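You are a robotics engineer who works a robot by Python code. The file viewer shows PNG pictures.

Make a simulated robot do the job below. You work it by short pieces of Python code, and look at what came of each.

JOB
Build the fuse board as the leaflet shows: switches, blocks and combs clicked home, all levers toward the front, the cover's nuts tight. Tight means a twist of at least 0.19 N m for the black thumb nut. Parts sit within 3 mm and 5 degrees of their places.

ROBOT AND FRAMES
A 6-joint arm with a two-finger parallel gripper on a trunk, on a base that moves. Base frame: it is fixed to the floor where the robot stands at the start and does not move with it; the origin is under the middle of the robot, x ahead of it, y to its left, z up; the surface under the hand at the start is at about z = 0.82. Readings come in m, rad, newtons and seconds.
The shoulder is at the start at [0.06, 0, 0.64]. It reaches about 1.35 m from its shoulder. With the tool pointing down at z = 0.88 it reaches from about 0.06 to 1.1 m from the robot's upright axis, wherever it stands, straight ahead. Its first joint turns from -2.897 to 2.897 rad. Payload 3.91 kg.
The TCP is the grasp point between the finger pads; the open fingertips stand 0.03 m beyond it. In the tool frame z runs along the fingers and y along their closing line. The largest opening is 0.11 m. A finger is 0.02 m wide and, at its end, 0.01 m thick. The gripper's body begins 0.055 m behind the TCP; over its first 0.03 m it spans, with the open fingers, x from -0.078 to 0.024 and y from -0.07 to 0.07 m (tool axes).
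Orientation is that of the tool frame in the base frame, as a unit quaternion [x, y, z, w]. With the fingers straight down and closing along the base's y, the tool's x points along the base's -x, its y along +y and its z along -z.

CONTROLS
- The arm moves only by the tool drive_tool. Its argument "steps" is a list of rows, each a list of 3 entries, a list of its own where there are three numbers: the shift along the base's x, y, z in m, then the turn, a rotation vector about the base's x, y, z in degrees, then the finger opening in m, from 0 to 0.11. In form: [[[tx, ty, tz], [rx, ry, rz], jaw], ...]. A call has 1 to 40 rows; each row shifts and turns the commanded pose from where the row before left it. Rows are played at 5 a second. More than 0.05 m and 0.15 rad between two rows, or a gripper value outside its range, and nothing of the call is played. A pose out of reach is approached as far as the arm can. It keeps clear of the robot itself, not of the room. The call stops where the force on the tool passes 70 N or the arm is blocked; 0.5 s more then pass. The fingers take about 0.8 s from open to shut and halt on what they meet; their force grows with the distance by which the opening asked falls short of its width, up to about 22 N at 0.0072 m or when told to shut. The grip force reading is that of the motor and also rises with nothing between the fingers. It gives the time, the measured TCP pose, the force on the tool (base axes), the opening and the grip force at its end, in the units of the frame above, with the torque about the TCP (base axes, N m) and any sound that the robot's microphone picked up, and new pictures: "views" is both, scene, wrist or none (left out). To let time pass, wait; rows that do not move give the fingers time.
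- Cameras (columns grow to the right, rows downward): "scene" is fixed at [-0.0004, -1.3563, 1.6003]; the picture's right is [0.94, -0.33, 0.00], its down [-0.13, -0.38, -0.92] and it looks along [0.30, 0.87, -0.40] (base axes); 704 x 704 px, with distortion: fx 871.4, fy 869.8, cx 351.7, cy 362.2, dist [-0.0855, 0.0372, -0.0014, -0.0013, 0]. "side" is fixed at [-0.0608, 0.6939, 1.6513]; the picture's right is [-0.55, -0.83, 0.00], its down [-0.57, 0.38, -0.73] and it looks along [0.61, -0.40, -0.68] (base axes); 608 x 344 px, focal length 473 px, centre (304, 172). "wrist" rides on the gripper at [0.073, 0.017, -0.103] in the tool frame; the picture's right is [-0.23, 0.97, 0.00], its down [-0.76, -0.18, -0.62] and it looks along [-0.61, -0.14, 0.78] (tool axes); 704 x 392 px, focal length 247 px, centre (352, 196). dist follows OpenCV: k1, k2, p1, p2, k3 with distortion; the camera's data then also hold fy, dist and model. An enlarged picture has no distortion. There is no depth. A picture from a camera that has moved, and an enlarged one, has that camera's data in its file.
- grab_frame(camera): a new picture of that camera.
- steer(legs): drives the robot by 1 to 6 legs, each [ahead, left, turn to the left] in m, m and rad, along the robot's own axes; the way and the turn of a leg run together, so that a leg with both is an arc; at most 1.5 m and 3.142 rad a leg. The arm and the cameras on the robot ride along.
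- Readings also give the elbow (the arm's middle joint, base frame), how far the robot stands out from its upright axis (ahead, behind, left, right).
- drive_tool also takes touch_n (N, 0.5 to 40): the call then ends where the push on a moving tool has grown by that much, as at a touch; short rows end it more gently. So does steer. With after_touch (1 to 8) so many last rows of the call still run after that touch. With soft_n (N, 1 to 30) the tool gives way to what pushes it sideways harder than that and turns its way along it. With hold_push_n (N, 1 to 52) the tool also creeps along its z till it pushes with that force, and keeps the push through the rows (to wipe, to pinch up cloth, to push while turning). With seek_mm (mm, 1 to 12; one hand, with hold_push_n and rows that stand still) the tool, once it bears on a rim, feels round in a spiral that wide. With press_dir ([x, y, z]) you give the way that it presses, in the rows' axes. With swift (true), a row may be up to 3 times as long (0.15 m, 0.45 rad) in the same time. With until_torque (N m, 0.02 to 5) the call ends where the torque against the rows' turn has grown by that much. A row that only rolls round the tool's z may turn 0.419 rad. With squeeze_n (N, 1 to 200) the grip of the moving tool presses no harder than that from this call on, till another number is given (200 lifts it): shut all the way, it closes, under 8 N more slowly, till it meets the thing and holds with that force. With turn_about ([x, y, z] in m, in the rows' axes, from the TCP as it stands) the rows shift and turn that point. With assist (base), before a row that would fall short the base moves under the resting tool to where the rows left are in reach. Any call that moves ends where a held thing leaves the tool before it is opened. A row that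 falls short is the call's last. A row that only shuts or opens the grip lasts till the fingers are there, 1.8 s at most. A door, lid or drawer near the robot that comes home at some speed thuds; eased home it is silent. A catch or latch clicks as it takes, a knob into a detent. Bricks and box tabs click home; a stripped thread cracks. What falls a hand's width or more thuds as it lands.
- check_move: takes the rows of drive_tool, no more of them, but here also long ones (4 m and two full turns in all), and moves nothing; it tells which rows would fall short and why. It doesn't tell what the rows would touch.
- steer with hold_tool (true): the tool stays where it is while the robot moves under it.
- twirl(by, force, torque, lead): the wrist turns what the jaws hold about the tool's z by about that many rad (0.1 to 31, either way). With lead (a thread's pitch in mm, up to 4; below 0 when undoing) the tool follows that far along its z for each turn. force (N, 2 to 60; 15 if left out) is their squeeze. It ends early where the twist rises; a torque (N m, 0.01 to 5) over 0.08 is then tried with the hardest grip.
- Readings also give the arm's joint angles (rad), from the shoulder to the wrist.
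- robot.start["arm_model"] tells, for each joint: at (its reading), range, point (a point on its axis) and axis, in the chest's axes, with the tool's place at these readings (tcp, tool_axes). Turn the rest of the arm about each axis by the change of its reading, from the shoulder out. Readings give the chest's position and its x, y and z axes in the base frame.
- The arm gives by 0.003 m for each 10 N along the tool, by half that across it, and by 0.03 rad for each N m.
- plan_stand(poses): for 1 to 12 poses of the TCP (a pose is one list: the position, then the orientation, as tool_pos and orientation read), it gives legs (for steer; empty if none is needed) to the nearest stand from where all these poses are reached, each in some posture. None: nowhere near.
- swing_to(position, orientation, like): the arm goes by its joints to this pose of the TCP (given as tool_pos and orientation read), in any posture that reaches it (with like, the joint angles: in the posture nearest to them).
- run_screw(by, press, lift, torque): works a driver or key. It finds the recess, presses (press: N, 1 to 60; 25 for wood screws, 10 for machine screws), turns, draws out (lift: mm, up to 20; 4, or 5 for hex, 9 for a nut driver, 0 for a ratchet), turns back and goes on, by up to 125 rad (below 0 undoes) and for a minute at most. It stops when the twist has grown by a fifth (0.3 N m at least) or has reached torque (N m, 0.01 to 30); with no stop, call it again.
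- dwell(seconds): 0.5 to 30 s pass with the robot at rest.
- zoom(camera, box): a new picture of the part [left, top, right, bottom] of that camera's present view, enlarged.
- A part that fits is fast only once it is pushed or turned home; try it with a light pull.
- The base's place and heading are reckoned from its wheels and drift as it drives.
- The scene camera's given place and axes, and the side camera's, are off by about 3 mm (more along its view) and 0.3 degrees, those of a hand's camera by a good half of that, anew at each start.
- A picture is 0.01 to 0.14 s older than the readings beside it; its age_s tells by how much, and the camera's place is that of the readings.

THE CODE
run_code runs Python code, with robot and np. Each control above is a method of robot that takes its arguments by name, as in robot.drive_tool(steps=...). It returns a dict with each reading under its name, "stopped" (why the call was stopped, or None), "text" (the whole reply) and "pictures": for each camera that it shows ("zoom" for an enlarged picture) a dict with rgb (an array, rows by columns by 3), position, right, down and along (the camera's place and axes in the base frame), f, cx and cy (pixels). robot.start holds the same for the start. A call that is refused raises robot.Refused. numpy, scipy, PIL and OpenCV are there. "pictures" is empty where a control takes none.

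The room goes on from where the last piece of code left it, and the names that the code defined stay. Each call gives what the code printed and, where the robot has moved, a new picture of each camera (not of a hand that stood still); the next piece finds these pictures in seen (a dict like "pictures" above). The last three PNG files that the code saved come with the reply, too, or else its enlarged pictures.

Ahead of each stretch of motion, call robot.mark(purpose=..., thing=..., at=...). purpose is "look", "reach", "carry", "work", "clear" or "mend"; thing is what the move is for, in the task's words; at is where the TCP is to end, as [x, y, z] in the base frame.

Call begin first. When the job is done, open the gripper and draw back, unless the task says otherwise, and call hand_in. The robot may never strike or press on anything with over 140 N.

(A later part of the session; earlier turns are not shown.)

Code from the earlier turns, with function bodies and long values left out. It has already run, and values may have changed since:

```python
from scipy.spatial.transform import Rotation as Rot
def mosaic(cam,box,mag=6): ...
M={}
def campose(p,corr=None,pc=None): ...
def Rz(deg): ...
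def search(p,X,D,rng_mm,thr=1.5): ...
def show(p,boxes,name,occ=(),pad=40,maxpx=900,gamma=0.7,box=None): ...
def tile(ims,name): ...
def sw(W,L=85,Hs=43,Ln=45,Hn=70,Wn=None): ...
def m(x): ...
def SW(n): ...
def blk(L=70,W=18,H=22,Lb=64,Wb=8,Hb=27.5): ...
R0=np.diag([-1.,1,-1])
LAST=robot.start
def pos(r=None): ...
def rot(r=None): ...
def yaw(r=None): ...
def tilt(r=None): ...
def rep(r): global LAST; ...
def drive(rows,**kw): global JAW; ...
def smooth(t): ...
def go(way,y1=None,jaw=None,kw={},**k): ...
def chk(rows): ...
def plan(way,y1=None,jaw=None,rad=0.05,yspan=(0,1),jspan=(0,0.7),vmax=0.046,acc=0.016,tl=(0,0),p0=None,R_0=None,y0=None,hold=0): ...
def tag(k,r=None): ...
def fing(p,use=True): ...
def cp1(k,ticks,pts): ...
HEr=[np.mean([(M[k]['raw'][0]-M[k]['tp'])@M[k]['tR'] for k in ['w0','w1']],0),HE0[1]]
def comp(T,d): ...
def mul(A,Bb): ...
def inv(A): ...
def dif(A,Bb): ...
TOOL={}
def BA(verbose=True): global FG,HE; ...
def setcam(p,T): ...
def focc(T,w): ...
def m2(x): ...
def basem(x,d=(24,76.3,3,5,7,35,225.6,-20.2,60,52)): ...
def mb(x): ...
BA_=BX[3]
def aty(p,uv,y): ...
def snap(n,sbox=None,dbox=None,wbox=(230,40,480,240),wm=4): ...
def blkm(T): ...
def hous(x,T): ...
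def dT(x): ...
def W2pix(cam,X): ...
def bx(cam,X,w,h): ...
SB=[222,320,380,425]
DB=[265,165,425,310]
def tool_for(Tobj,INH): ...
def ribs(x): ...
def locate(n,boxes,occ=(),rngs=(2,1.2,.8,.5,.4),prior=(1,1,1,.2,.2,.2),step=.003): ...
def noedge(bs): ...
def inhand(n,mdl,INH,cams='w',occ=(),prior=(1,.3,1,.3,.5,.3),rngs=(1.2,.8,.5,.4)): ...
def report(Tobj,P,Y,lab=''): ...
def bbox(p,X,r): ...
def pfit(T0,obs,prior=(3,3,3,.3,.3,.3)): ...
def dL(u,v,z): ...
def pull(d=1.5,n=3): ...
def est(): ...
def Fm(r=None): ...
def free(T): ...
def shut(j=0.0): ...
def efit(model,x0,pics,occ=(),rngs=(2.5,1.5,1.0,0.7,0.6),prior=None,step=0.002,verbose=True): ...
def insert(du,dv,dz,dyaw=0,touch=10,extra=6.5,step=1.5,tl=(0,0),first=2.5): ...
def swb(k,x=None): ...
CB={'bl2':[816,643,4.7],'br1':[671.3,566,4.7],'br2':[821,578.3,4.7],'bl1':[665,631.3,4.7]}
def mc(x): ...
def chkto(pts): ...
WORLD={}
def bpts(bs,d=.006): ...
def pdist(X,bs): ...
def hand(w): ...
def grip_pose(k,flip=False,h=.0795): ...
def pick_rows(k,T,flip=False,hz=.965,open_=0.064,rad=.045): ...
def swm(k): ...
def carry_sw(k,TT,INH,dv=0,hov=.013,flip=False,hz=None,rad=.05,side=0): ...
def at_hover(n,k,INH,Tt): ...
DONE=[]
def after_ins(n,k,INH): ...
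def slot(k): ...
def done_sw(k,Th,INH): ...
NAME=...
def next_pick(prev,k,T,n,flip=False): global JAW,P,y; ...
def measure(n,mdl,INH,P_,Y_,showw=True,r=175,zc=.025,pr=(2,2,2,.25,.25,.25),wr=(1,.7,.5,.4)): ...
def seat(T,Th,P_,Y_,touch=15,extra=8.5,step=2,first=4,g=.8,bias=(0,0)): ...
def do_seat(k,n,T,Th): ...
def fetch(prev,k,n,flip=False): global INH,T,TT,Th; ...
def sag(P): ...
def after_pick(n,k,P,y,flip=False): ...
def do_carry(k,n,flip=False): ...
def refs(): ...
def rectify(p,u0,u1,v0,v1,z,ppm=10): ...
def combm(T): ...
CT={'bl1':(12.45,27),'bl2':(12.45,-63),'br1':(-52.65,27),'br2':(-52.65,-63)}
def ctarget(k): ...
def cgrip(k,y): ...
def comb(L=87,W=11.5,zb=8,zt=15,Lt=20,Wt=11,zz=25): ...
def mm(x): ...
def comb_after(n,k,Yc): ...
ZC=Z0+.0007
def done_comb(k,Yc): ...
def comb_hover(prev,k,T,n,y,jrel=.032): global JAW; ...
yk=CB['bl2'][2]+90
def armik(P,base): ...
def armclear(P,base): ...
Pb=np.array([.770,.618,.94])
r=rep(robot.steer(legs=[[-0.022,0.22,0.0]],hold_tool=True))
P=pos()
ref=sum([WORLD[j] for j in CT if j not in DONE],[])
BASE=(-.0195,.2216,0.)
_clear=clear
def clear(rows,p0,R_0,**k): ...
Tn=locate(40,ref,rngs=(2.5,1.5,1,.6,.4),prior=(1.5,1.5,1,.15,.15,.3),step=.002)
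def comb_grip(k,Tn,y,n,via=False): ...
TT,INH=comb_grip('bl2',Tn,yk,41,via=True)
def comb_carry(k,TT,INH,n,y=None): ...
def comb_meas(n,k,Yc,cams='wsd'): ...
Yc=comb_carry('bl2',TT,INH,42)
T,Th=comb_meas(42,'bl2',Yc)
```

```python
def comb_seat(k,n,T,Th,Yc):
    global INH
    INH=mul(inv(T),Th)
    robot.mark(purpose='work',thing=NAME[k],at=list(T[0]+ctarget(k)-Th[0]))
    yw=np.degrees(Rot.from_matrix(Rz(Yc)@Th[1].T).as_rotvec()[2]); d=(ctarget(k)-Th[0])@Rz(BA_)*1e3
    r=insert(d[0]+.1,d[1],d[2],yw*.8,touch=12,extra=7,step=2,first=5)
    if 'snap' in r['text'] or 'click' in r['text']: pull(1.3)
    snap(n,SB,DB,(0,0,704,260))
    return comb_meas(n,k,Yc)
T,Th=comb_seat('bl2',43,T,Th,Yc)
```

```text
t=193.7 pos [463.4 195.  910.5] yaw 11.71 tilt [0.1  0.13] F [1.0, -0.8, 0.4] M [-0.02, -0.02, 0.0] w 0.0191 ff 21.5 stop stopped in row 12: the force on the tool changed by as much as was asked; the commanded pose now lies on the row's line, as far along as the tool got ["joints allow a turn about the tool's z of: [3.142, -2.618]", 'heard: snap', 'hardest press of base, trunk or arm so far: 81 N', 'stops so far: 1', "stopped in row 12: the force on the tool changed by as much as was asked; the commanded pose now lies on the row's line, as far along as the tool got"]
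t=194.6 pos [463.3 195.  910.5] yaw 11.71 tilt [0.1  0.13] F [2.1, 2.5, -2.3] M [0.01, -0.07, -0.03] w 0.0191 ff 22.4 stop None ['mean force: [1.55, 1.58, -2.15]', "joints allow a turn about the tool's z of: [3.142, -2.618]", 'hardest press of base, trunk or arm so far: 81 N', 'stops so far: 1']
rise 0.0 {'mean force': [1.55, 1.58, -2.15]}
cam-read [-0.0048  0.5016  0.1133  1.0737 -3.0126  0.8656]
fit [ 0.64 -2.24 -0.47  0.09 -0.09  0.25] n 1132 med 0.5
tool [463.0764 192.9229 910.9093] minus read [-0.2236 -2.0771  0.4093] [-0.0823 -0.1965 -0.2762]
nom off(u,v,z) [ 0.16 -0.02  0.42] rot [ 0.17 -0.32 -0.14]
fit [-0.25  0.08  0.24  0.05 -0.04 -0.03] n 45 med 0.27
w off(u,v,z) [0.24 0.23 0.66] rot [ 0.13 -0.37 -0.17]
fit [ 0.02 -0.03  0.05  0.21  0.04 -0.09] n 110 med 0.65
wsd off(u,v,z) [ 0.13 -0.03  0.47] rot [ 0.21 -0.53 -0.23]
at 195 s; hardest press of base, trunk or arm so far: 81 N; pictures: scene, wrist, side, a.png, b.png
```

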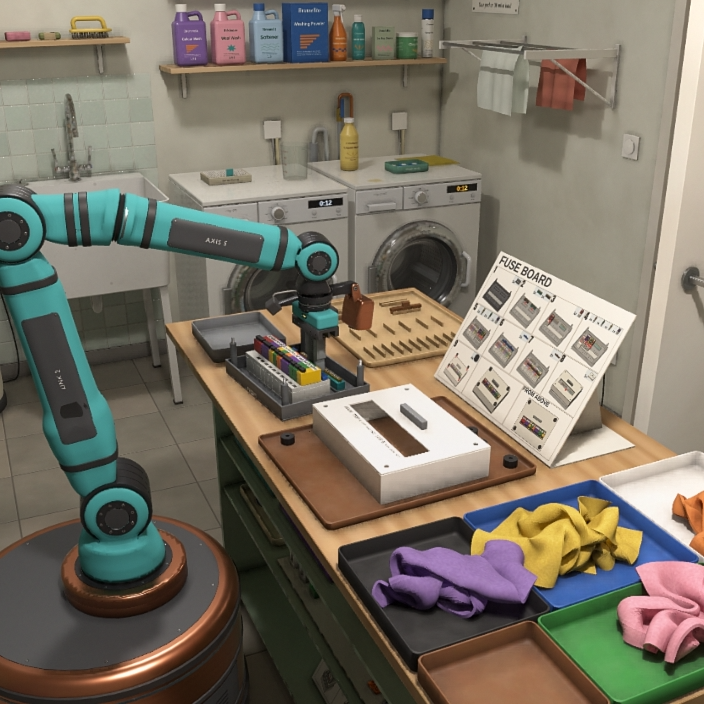

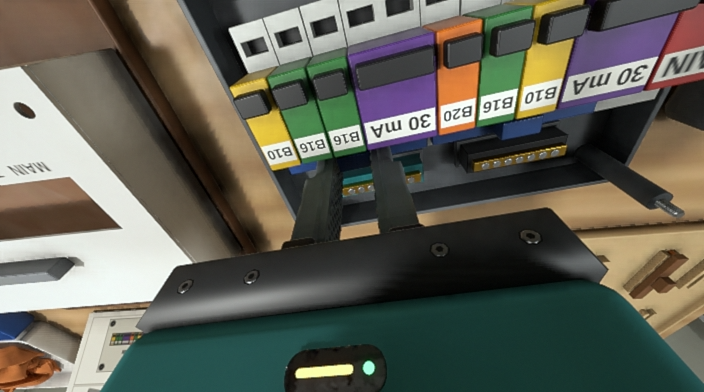

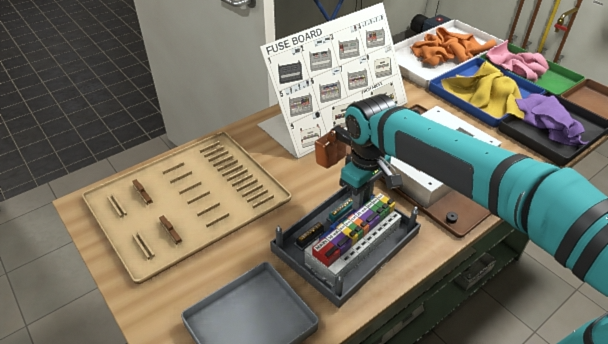

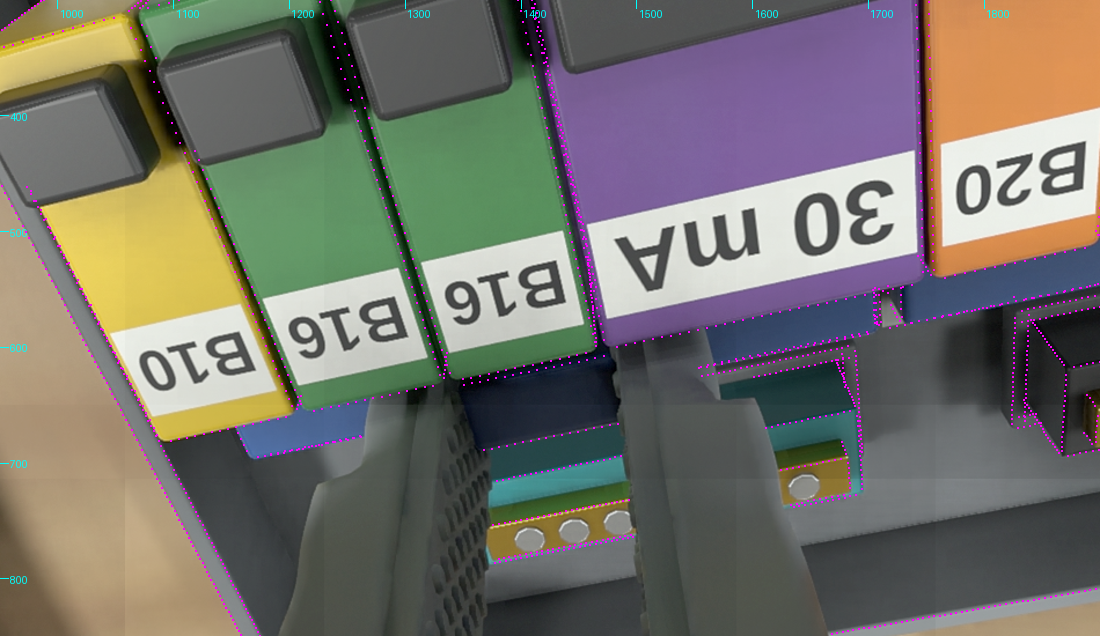

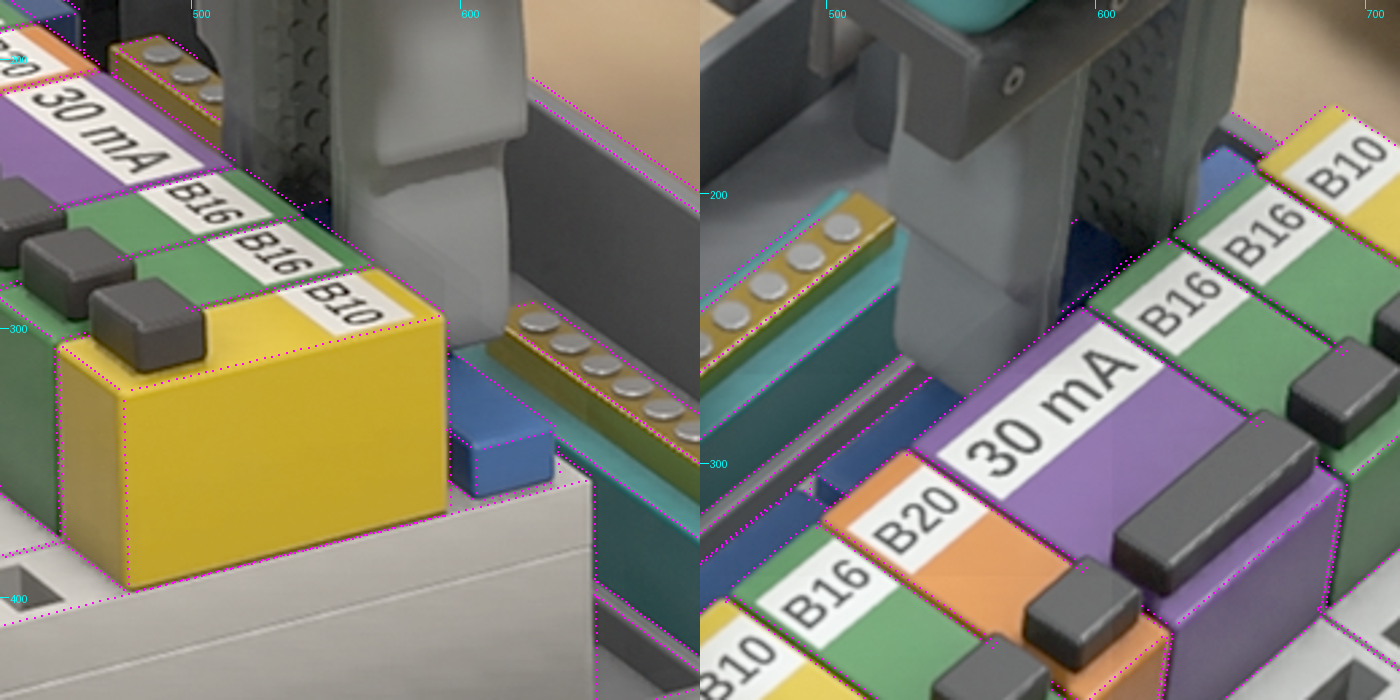

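```python
DEL=-.0035
def sag(P): return np.array([-DEL*P[1],DEL*P[0]+.001*P[1],0.])
def pos(r=None):
    p=np.array((r or LAST)['tool_pos'],float); return p+[-.001-DEL*p[1],-.0001+DEL*p[0],0]
def rot(r=None): return Rz(-.25)@Rot.from_quat((r or LAST)['orientation']).as_matrix()
def snap(n,sbox=None,dbox=None,wbox=(230,40,480,240),wm=4):
    n=str(n)
    if wbox is not None: M['w'+n]=mosaic('wrist',wbox,mag=wm)
    if sbox is not None: M['s'+n]=mosaic('scene',sbox)
    if dbox is not None: M['d'+n]=mosaic('side',dbox)
    for c in 'wsd':
        k=c+n
        if k in M:
            p=M[k]; tag(k); p['raw']=(p['position'].copy(),campose(p,np.zeros(6),np.zeros(6))[1]); p['stop']=n
    T=(pos(),rot())
    if wbox is not None:
        Tr=(np.array(LAST['tool_pos']),Rot.from_quat(LAST['orientation']).as_matrix())
        d=dif(Tr,mul(M['w'+n]['raw'],inv(HEr))); T=comp(T,d/2); setcam(M['w'+n],mul(T,HE))
    TOOL[n]=T
    for c in 'wsd':
        if c+n in M: M[c+n]['occ']=focc(T,LAST['grip_width'])[:(5 if c=='w' else 7)]
    return T
done_comb('bl2',Yc)
yk=CB['br1'][2]+90
Tn=comb_hover('bl2','br1',T,44,yk)
```

```text
clearance {'p2': (3.2, 0), 'g2': (8.0, 0), 'y2': (3.3, 0), 'g3': (3.0, 0), 'bl2': (4.5, 0), 'br1': (8.4, 17)} of 18
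arm {'table': 110, 'grey': 188, 'base': 158, 'cover': 212}
every row is in reach
t=195.4 pos [462.4818 193.0802 911.4   ] yaw 11.81 tilt [0.11 0.01] F [-0.4, 0.6, 0.1] M [0.01, 0.02, 0.0] w 0.0317 ff 0.1 stop None ['mean force: [0.75, 0.5, -0.76]', "joints allow a turn about the tool's z of: [3.142, -2.618]", 'hardest press of base, trunk or arm so far: 81 N', 'stops so far: 1']
t=200.1 pos [670.2841 564.4574 887.7   ] yaw 95.18 tilt [ 0. -0.] F [0.1, -0.9, -0.7] M [0.01, 0.02, 0.01] w 0.0317 ff 0.0 stop None ["joints allow a turn about the tool's z of: [4.189, -1.745]", 'hardest press of base, trunk or arm so far: 81 N', 'stops so far: 1']
fit [-0.99  0.53  0.08 -0.08 -0.02 -0.1 ] n 328 med 0.43
tool [669.4262 564.4429 888.3697] minus read [-0.858  -0.0146  0.6697] [-0.0252  0.1155  0.0283]
err [-1.4263  1.6995 -0.7303]
at 200 s; hardest press of base, trunk or arm so far: 81 N; pictures: scene, wrist, side, a.png
```

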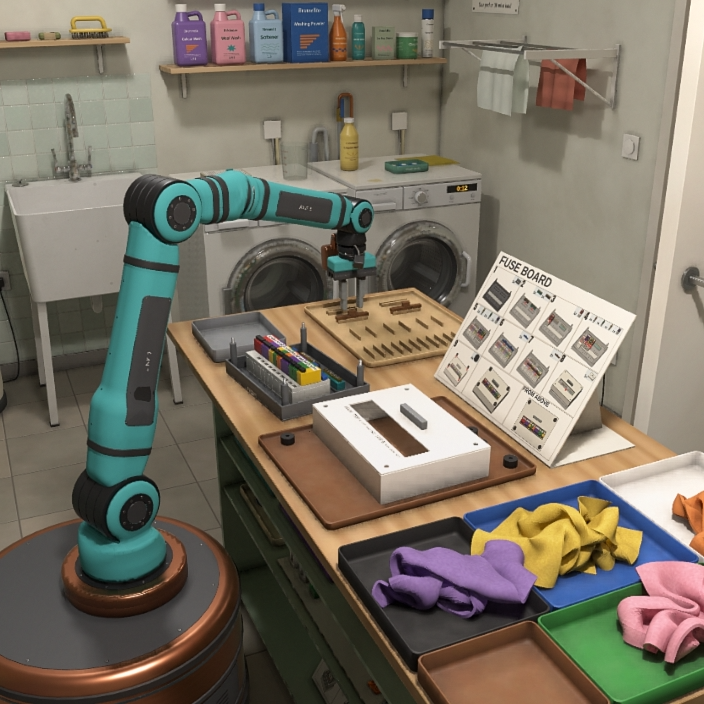

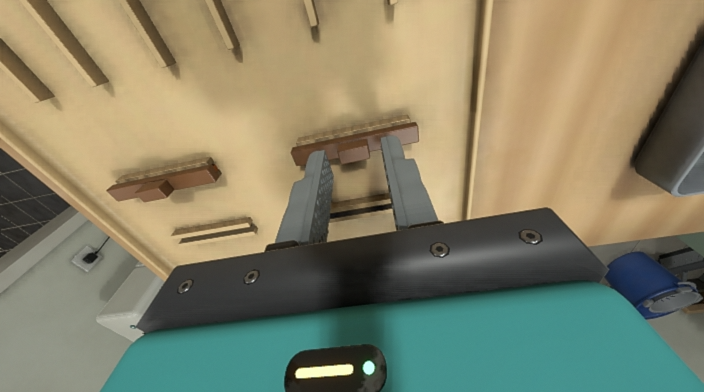

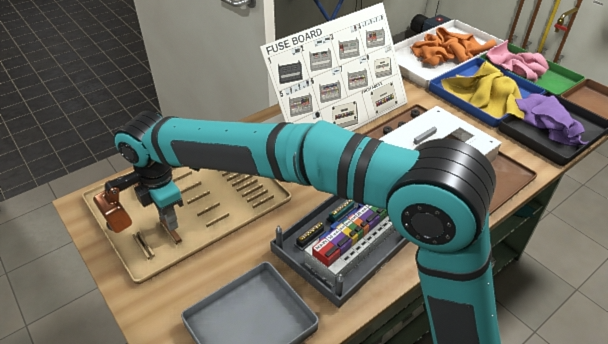

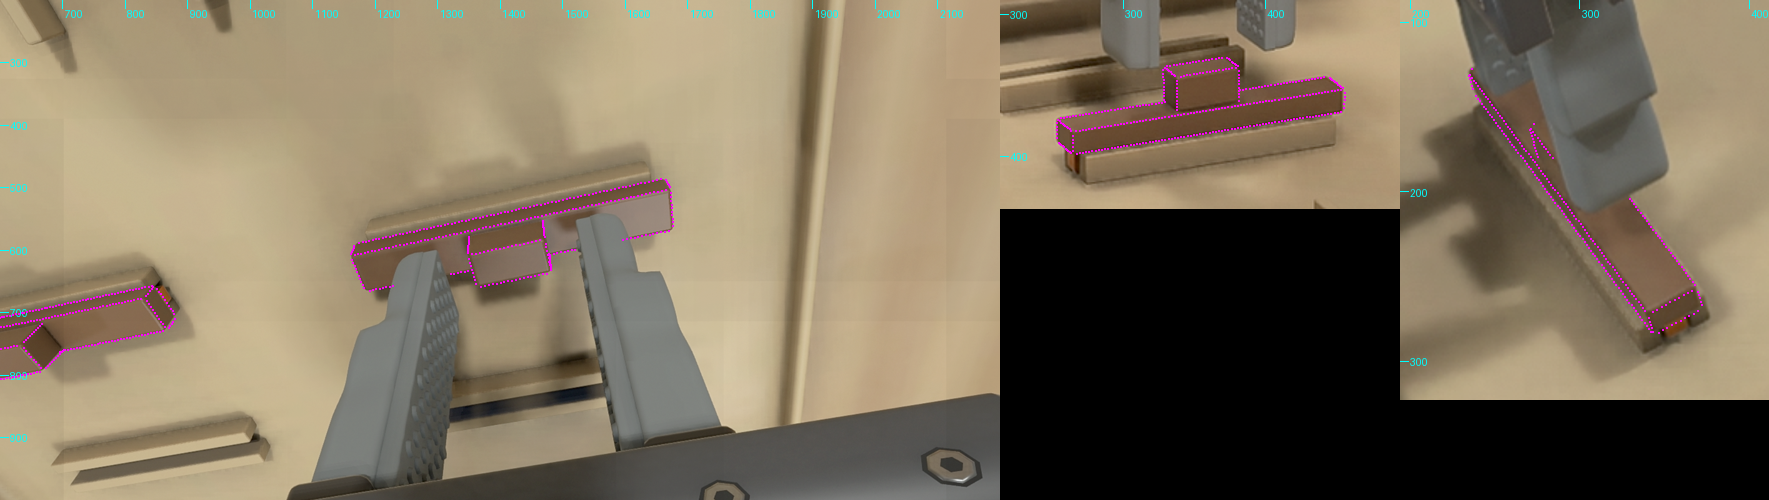

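```python
TT,INH=comb_grip('br1',Tn,yk,45)
assert abs(LAST['grip_width']-.0192)<.001 and -5.5<INH[0][0]*1e3<-1.5
Yc=comb_carry('br1',TT,INH,46)
T,Th=comb_meas(46,'br1',Yc)
```

```text
clearance {'br1': (1.7, 2)} of 3
arm {'table': 108, 'grey': 185, 'base': 156, 'cover': 305}
t=201.6 pos [672.3747 561.7501 874.9   ] yaw 94.53 tilt [-0.17  0.16] F [1.3, -0.3, 0.7] M [-0.02, 0.05, 0.01] w 0.019 ff 21.5 stop None ["joints allow a turn about the tool's z of: [4.014, -1.745]", 'hardest press of base, trunk or arm so far: 81 N', 'stops so far: 1']
fit [ 0.04  1.38 -0.27 -0.03 -0.02  0.19] n 102 med 0.21
fit [ 0.71 -0.14 -0.26  0.12  0.06 -0.1 ] n 270 med 1.16
inhand [-4.683  -0.0372 46.9739] tool [671.7642 561.4211 872.4312] err [ 0.9117 -1.3223  0.0312] vs read [-0.4004  0.6284 -1.5376]
clearance {'p2': (6.1, 18), 'g1': (6.0, 18), 'or': (5.9, 18), 'y1': (6.1, 18), 'p1': (6.1, 18), 'red': (6.9, 18)} of 19
arm {'table': 109, 'grey': 186, 'base': 161, 'cover': 268}
every row is in reach
t=206.6 pos [371.5415 267.5994 927.4   ] yaw 11.57 tilt [-0.1  -0.13] F [-0.3, 0.2, -0.9] M [0.01, -0.03, -0.02] w 0.019 ff 21.8 stop None ["joints allow a turn about the tool's z of: [2.967, -2.793]", 'hardest press of base, trunk or arm so far: 81 N', 'stops so far: 1']
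fit [-0.66 -1.31  0.57  0.04 -0.06 -0.04] n 1000 med 0.41
tool [372.6021 265.5666 926.5292] minus read [ 1.0606 -2.0328 -0.8708] [-0.0063 -0.0356  0.0344]
nom off(u,v,z) [-1.01 -0.75 15.37] rot [-0.16 -0.11  0.13]
fit [ 0.04 -0.13  0.01  0.07  0.08 -0.15] n 103 med 0.43
w off(u,v,z) [-1.14 -0.78 15.37] rot [-0.07 -0.18 -0.02]
fit [ 0.05 -0.36  0.03  0.07  0.11 -0.05] n 258 med 0.92
wsd off(u,v,z) [-1.37 -0.8  15.4 ] rot [-0.05 -0.18  0.07]
at 207 s; hardest press of base, trunk or arm so far: 81 N; pictures: scene, wrist, side, c.png, a.png, b.png
```

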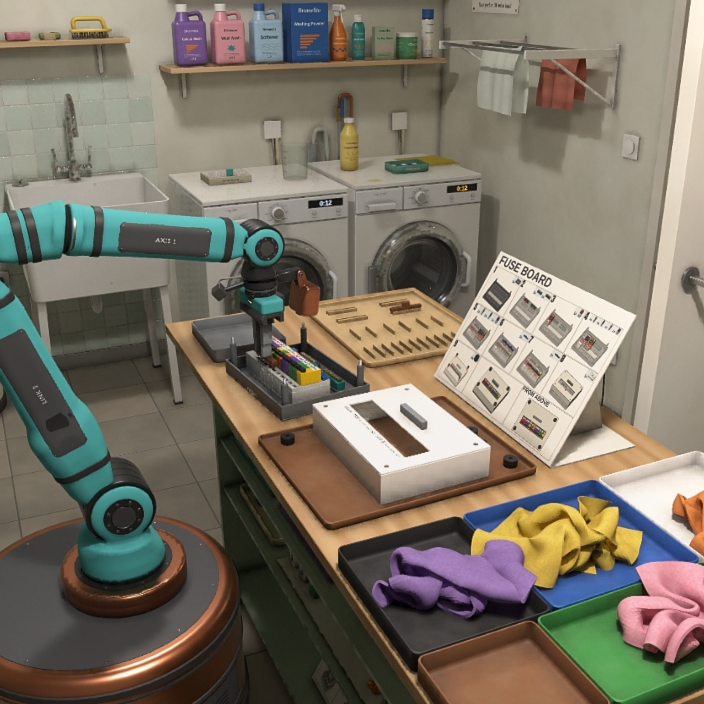

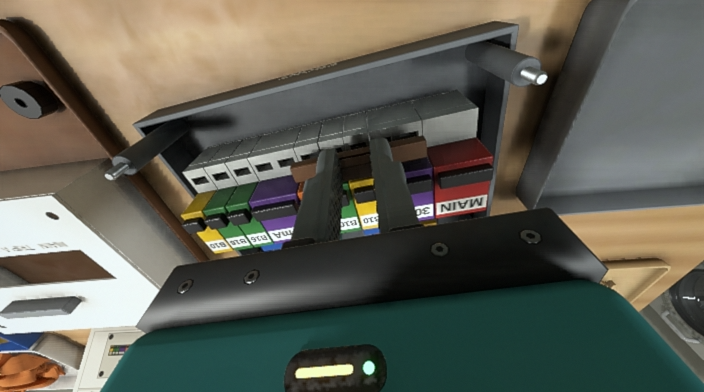

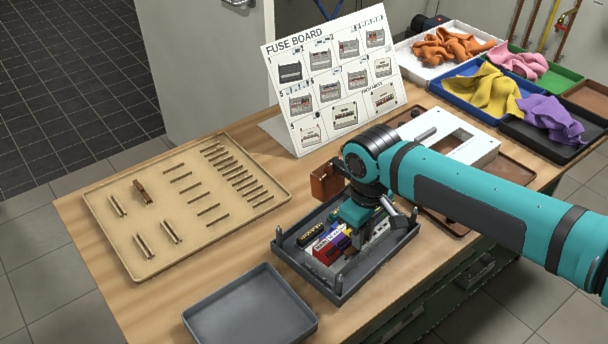

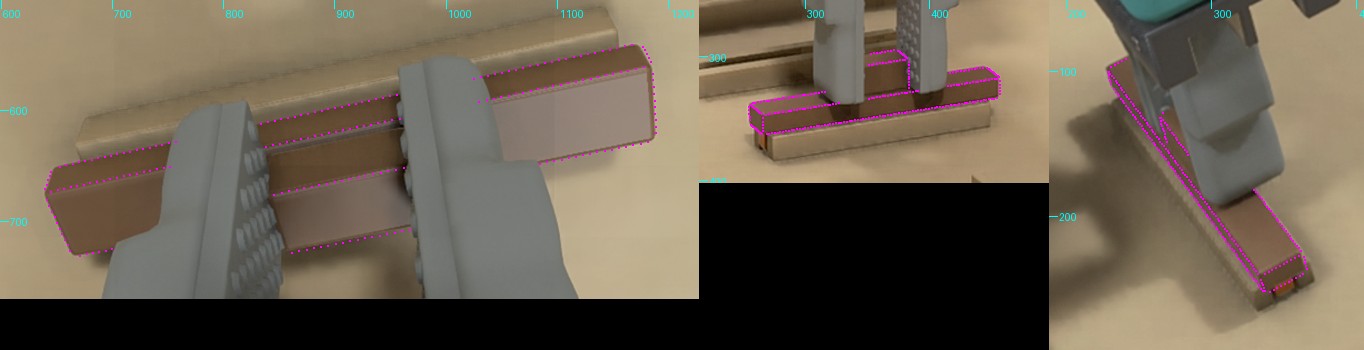

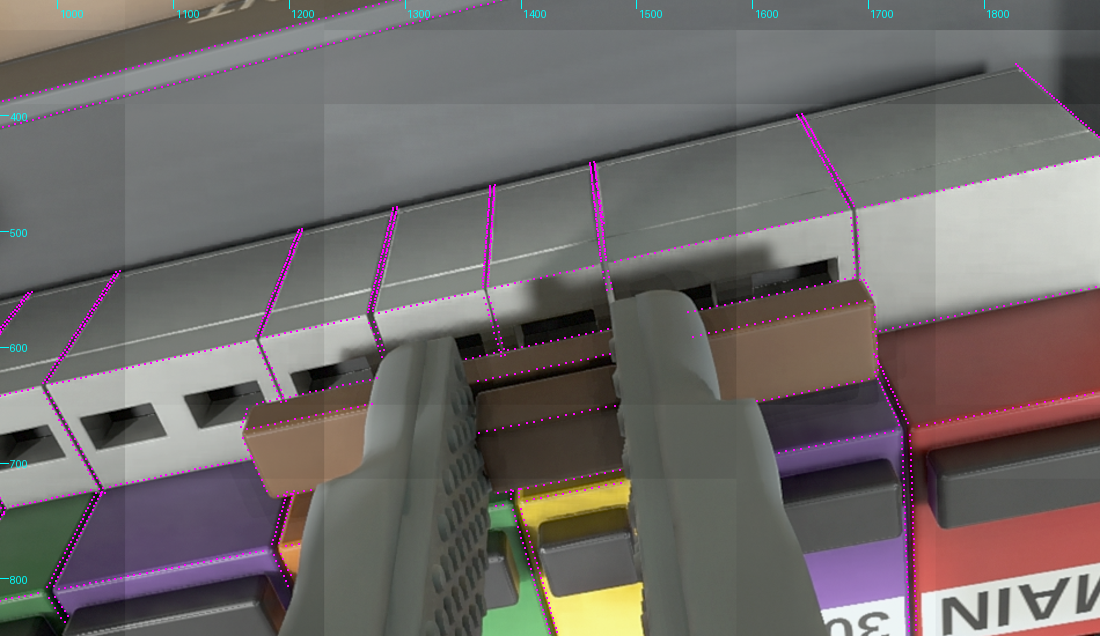

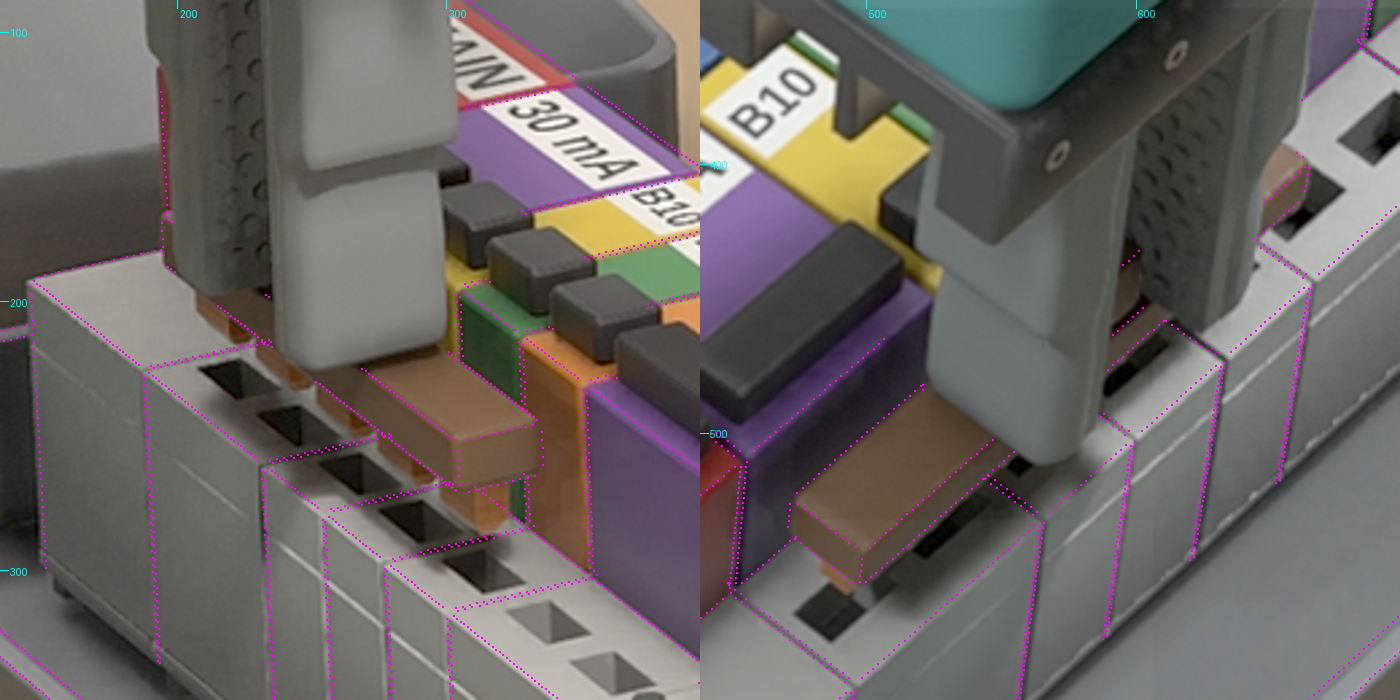

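```python
T,Th=comb_seat('br1',47,T,Th,Yc)
```

```text
t=209.5 pos [374.5436 268.1889 912.7   ] yaw 11.57 tilt [-0.1  -0.13] F [1.2, -1.9, 0.7] M [-0.03, -0.04, -0.02] w 0.019 ff 22.0 stop stopped in row 11: the force on the tool changed by as much as was asked; the commanded pose now lies on the row's line, as far along as the tool got ["joints allow a turn about the tool's z of: [2.967, -2.793]", 'heard: snap', 'hardest press of base, trunk or arm so far: 81 N', 'stops so far: 1', "stopped in row 11: the force on the tool changed by as much as was asked; the commanded pose now lies on the row's line, as far along as the tool got"]
t=210.4 pos [374.5436 268.1889 912.7   ] yaw 11.57 tilt [-0.1  -0.13] F [0.2, -1.7, -3.7] M [0.0, -0.06, -0.01] w 0.019 ff 22.1 stop None ['mean force: [0.32, -1.4, -2.92]', "joints allow a turn about the tool's z of: [2.967, -2.793]", 'hardest press of base, trunk or arm so far: 81 N', 'stops so far: 1']
rise 0.0 {'mean force': [0.32, -1.4, -2.92]}
fit [ 0.56 -0.54  1.06 -0.01 -0.02 -0.05] n 947 med 0.45
tool [373.9076 266.498  911.5763] minus read [-0.636  -1.6909 -1.1237] [ 0.0067 -0.0159  0.0174]
nom off(u,v,z) [ 0.08 -0.14  0.44] rot [-0.03 -0.17  0.06]
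fit [-0.14  0.27 -0.05  0.11  0.09 -0.16] n 105 med 0.53
w off(u,v,z) [0.35 0.01 0.4 ] rot [ 0.06 -0.28 -0.1 ]
fit [-0.11 -0.19  0.06 -0.02  0.16  0.05] n 257 med 0.57
wsd off(u,v,z) [-0.11 -0.03  0.51] rot [ 0.12 -0.15  0.11]
at 210 s; hardest press of base, trunk or arm so far: 81 N; pictures: scene, wrist, side, a.png, b.png
```

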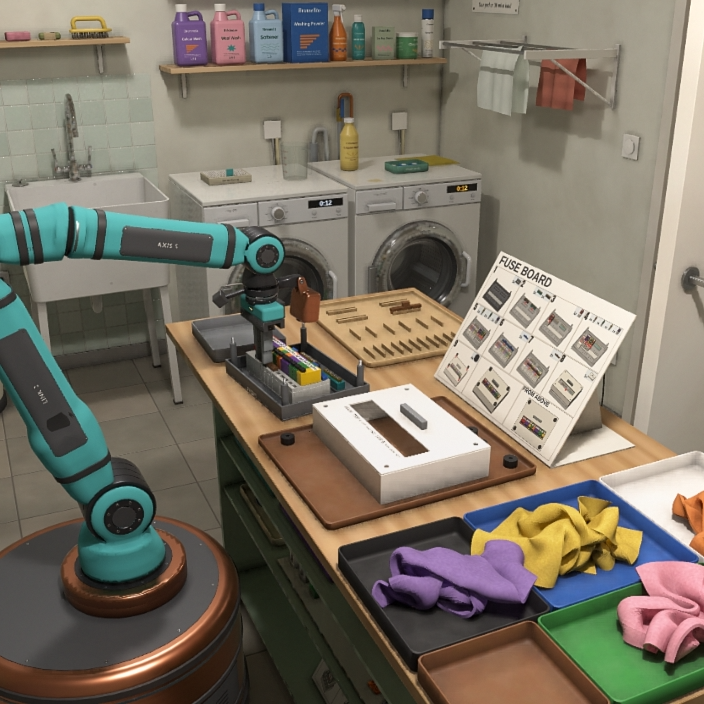

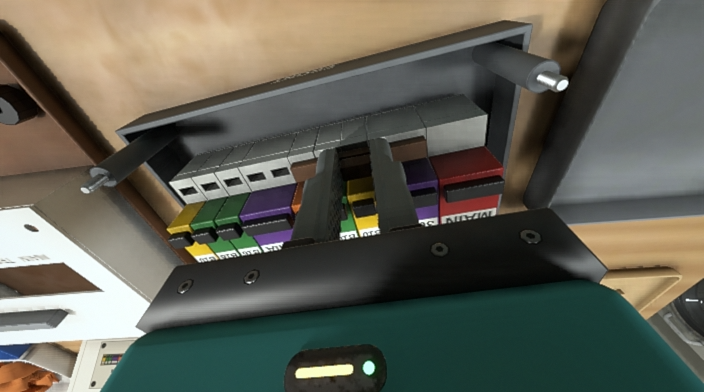

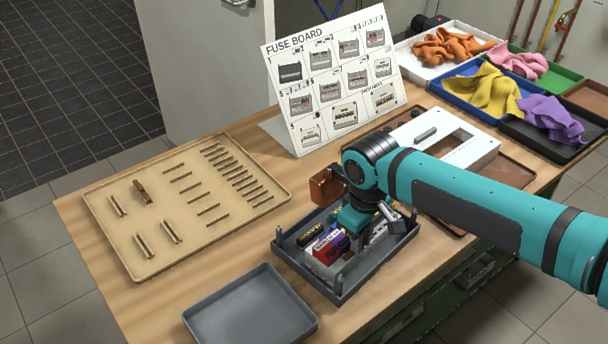

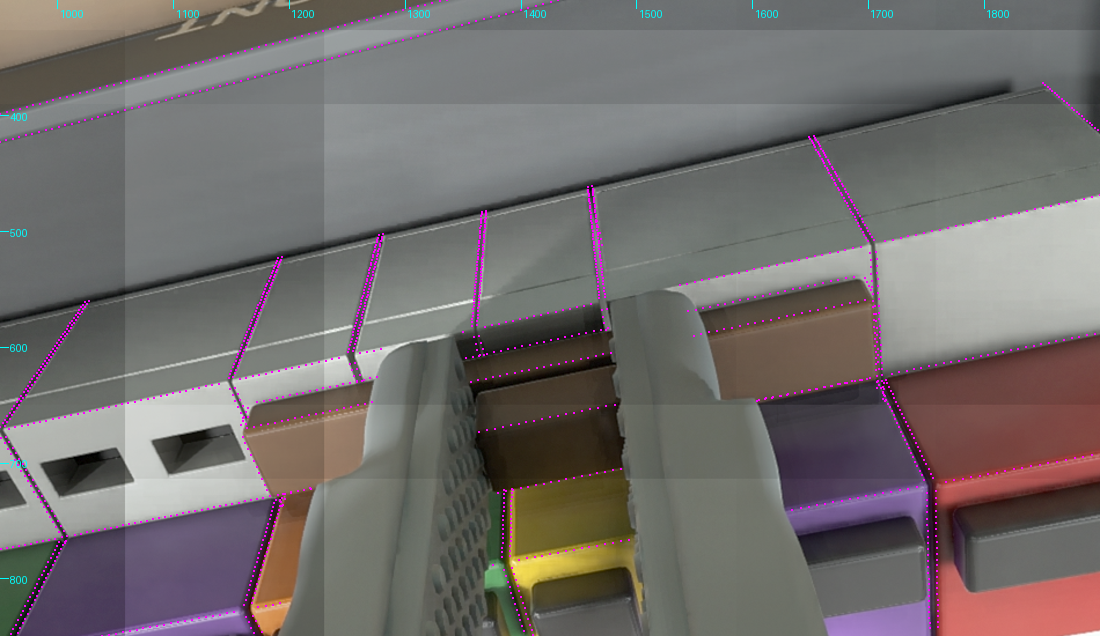

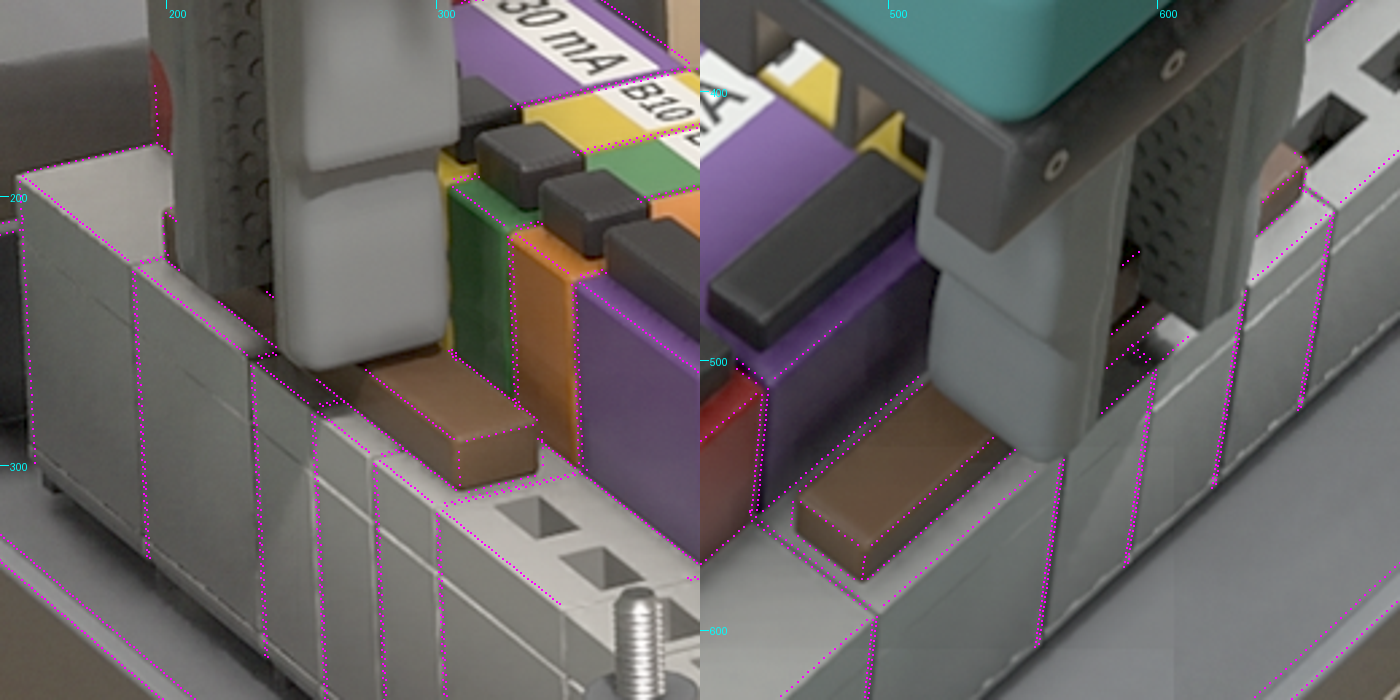

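```python
done_comb('br1',Yc)
yk=CB['br2'][2]+90
Tn=comb_hover('br1','br2',T,48,yk)
```

```text
clearance {'g1': (4.8, 0), 'or': (5.2, 0), 'y1': (8.8, 0), 'p1': (4.8, 0), 'br1': (5.4, 0), 'br2': (8.6, 18)} of 19
arm {'table': 52, 'grey': 124, 'base': 79, 'cover': 264}
every row is in reach
t=211.4 pos [373.2415 267.5935 913.8   ] yaw 11.57 tilt [-0.1  -0.13] F [0.3, 0.2, 0.1] M [-0.01, 0.01, -0.01] w 0.0318 ff 0.1 stop None ['mean force: [0.14, -1.07, -2.04]', "joints allow a turn about the tool's z of: [2.967, -2.793]", 'hardest press of base, trunk or arm so far: 81 N', 'stops so far: 1']
t=216.3 pos [818.3227 574.9394 888.2   ] yaw 94.86 tilt [-0.08 -0.08] F [0.0, -0.5, -0.1] M [0.0, -0.01, -0.03] w 0.0318 ff 0.1 stop None ["joints allow a turn about the tool's z of: [4.189, -1.745]", 'hardest press of base, trunk or arm so far: 81 N', 'stops so far: 1']
fit [-0.62  0.36  0.32 -0.02 -0.02  0.01] n 156 med 0.38
tool [817.749  575.0622 888.492 ] minus read [-0.5737  0.1227  0.292 ] [ 0.0259  0.0895 -0.0394]
err [-2.322   0.3287 -0.608 ]
at 216 s; hardest press of base, trunk or arm so far: 81 N; pictures: scene, wrist, side, a.png
```

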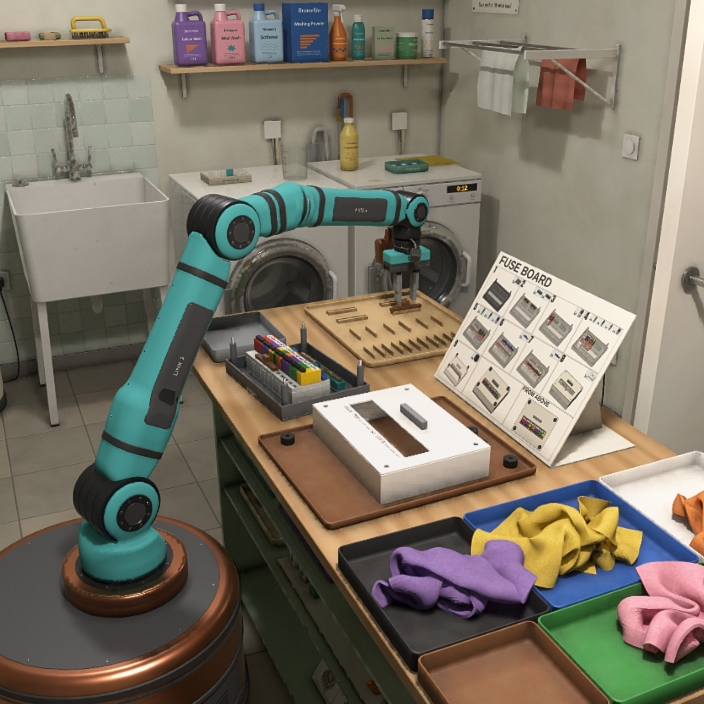

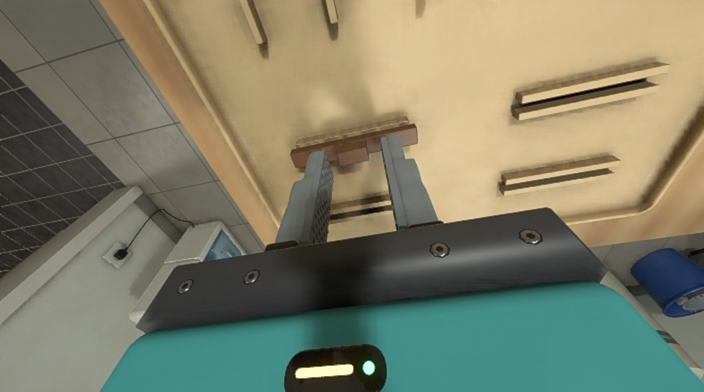

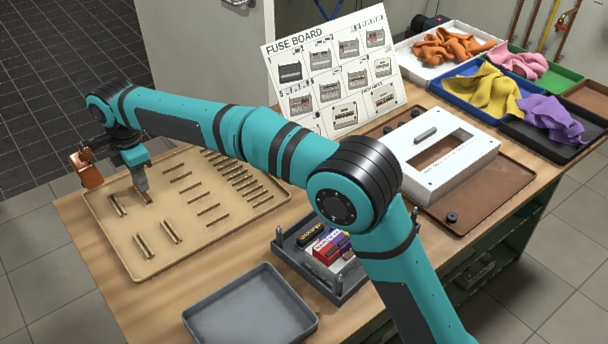

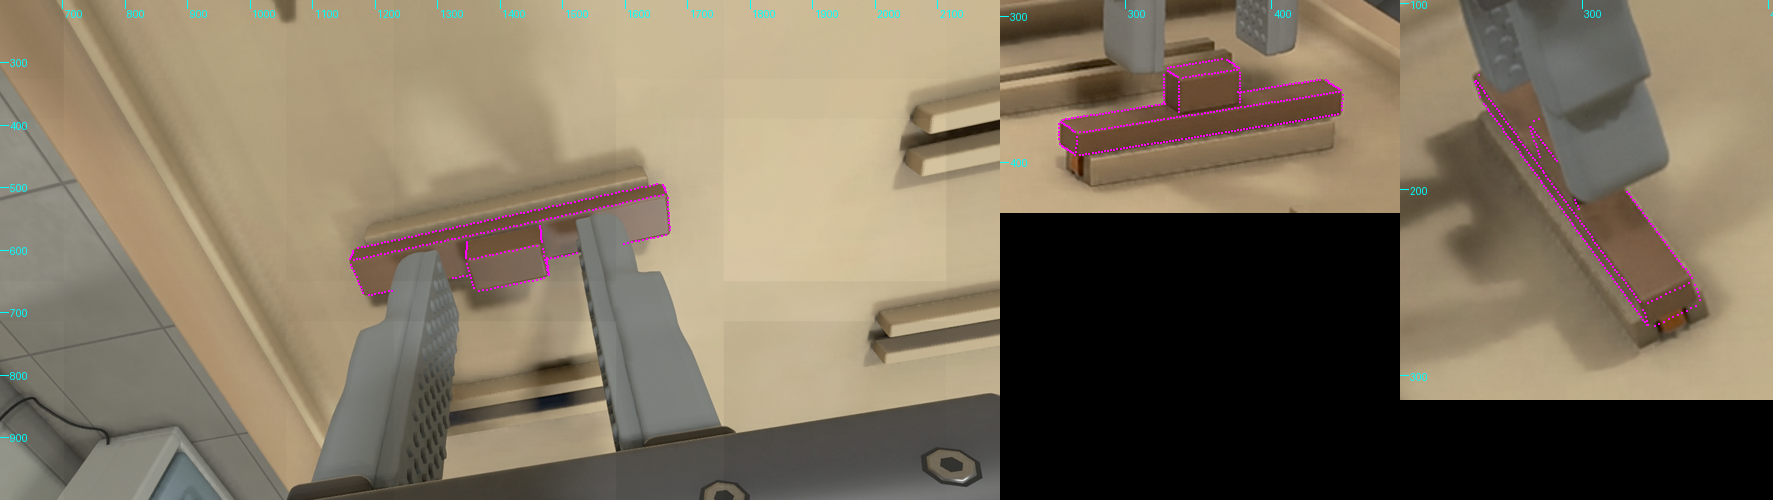

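```python
TT,INH=comb_grip('br2',Tn,yk,49)
assert abs(LAST['grip_width']-.0192)<.001 and -5.5<INH[0][0]*1e3<-1.5
Yc=comb_carry('br2',TT,INH,50)
T,Th=comb_meas(50,'br2',Yc)
```

```text
clearance {'br2': (1.7, 2)} of 3
arm {'table': 51, 'grey': 123, 'base': 77, 'cover': 269}
t=217.8 pos [821.9177 573.5269 872.6   ] yaw 94.29 tilt [-0.17  0.16] F [-1.4, -0.4, 1.3] M [0.01, -0.01, -0.01] w 0.0189 ff 22.2 stop None ["joints allow a turn about the tool's z of: [4.189, -1.745]", 'hardest press of base, trunk or arm so far: 81 N', 'stops so far: 1']
fit [-0.06  1.25 -0.44 -0.04  0.03 -0.02] n 104 med 0.27
fit [ 0.12  0.07 -0.13  0.09  0.14 -0.24] n 267 med 0.85
inhand [-4.5548  0.0609 47.1356] tool [820.4482 573.6977 872.7161] err [ 0.3772 -1.0358  0.3161] vs read [-0.7482  0.9756 -1.0036]
clearance {'p2': (5.8, 19), 'g2': (5.8, 19), 'or': (8.0, 19), 'y2': (5.8, 19), 'g3': (5.8, 19), 'br1': (10.5, 19)} of 20
arm {'table': 51, 'grey': 124, 'base': 78, 'cover': 213}
every row is in reach
t=223.2 pos [389.5244 176.9353 928.6   ] yaw 11.92 tilt [-0.46 -0.05] F [0.2, -0.2, -0.3] M [0.0, -0.04, 0.02] w 0.0189 ff 22.3 stop None ["joints allow a turn about the tool's z of: [3.316, -2.618]", 'hardest press of base, trunk or arm so far: 81 N', 'stops so far: 1']
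fit [-0.15 -1.14  1.16 -0.02 -0.05 -0.04] n 1048 med 0.45
tool [390.4548 175.2687 927.8264] minus read [ 0.9304 -1.6667 -0.7736] [ 0.0654 -0.0722  0.0178]
nom off(u,v,z) [-1.99 -2.88 16.49] rot [-0.37  0.    0.26]
fit [-0.02 -0.15  0.03  0.1   0.08 -0.16] n 104 med 0.41
w off(u,v,z) [-2.14 -2.86 16.53] rot [-0.29 -0.1   0.1 ]
fit [-0.   -0.34  0.09  0.1   0.2  -0.09] n 266 med 0.77
wsd off(u,v,z) [-2.33 -2.88 16.59] rot [-0.17 -0.1   0.16]
at 223 s; hardest press of base, trunk or arm so far: 81 N; pictures: scene, wrist, side, c.png, a.png, b.png
```

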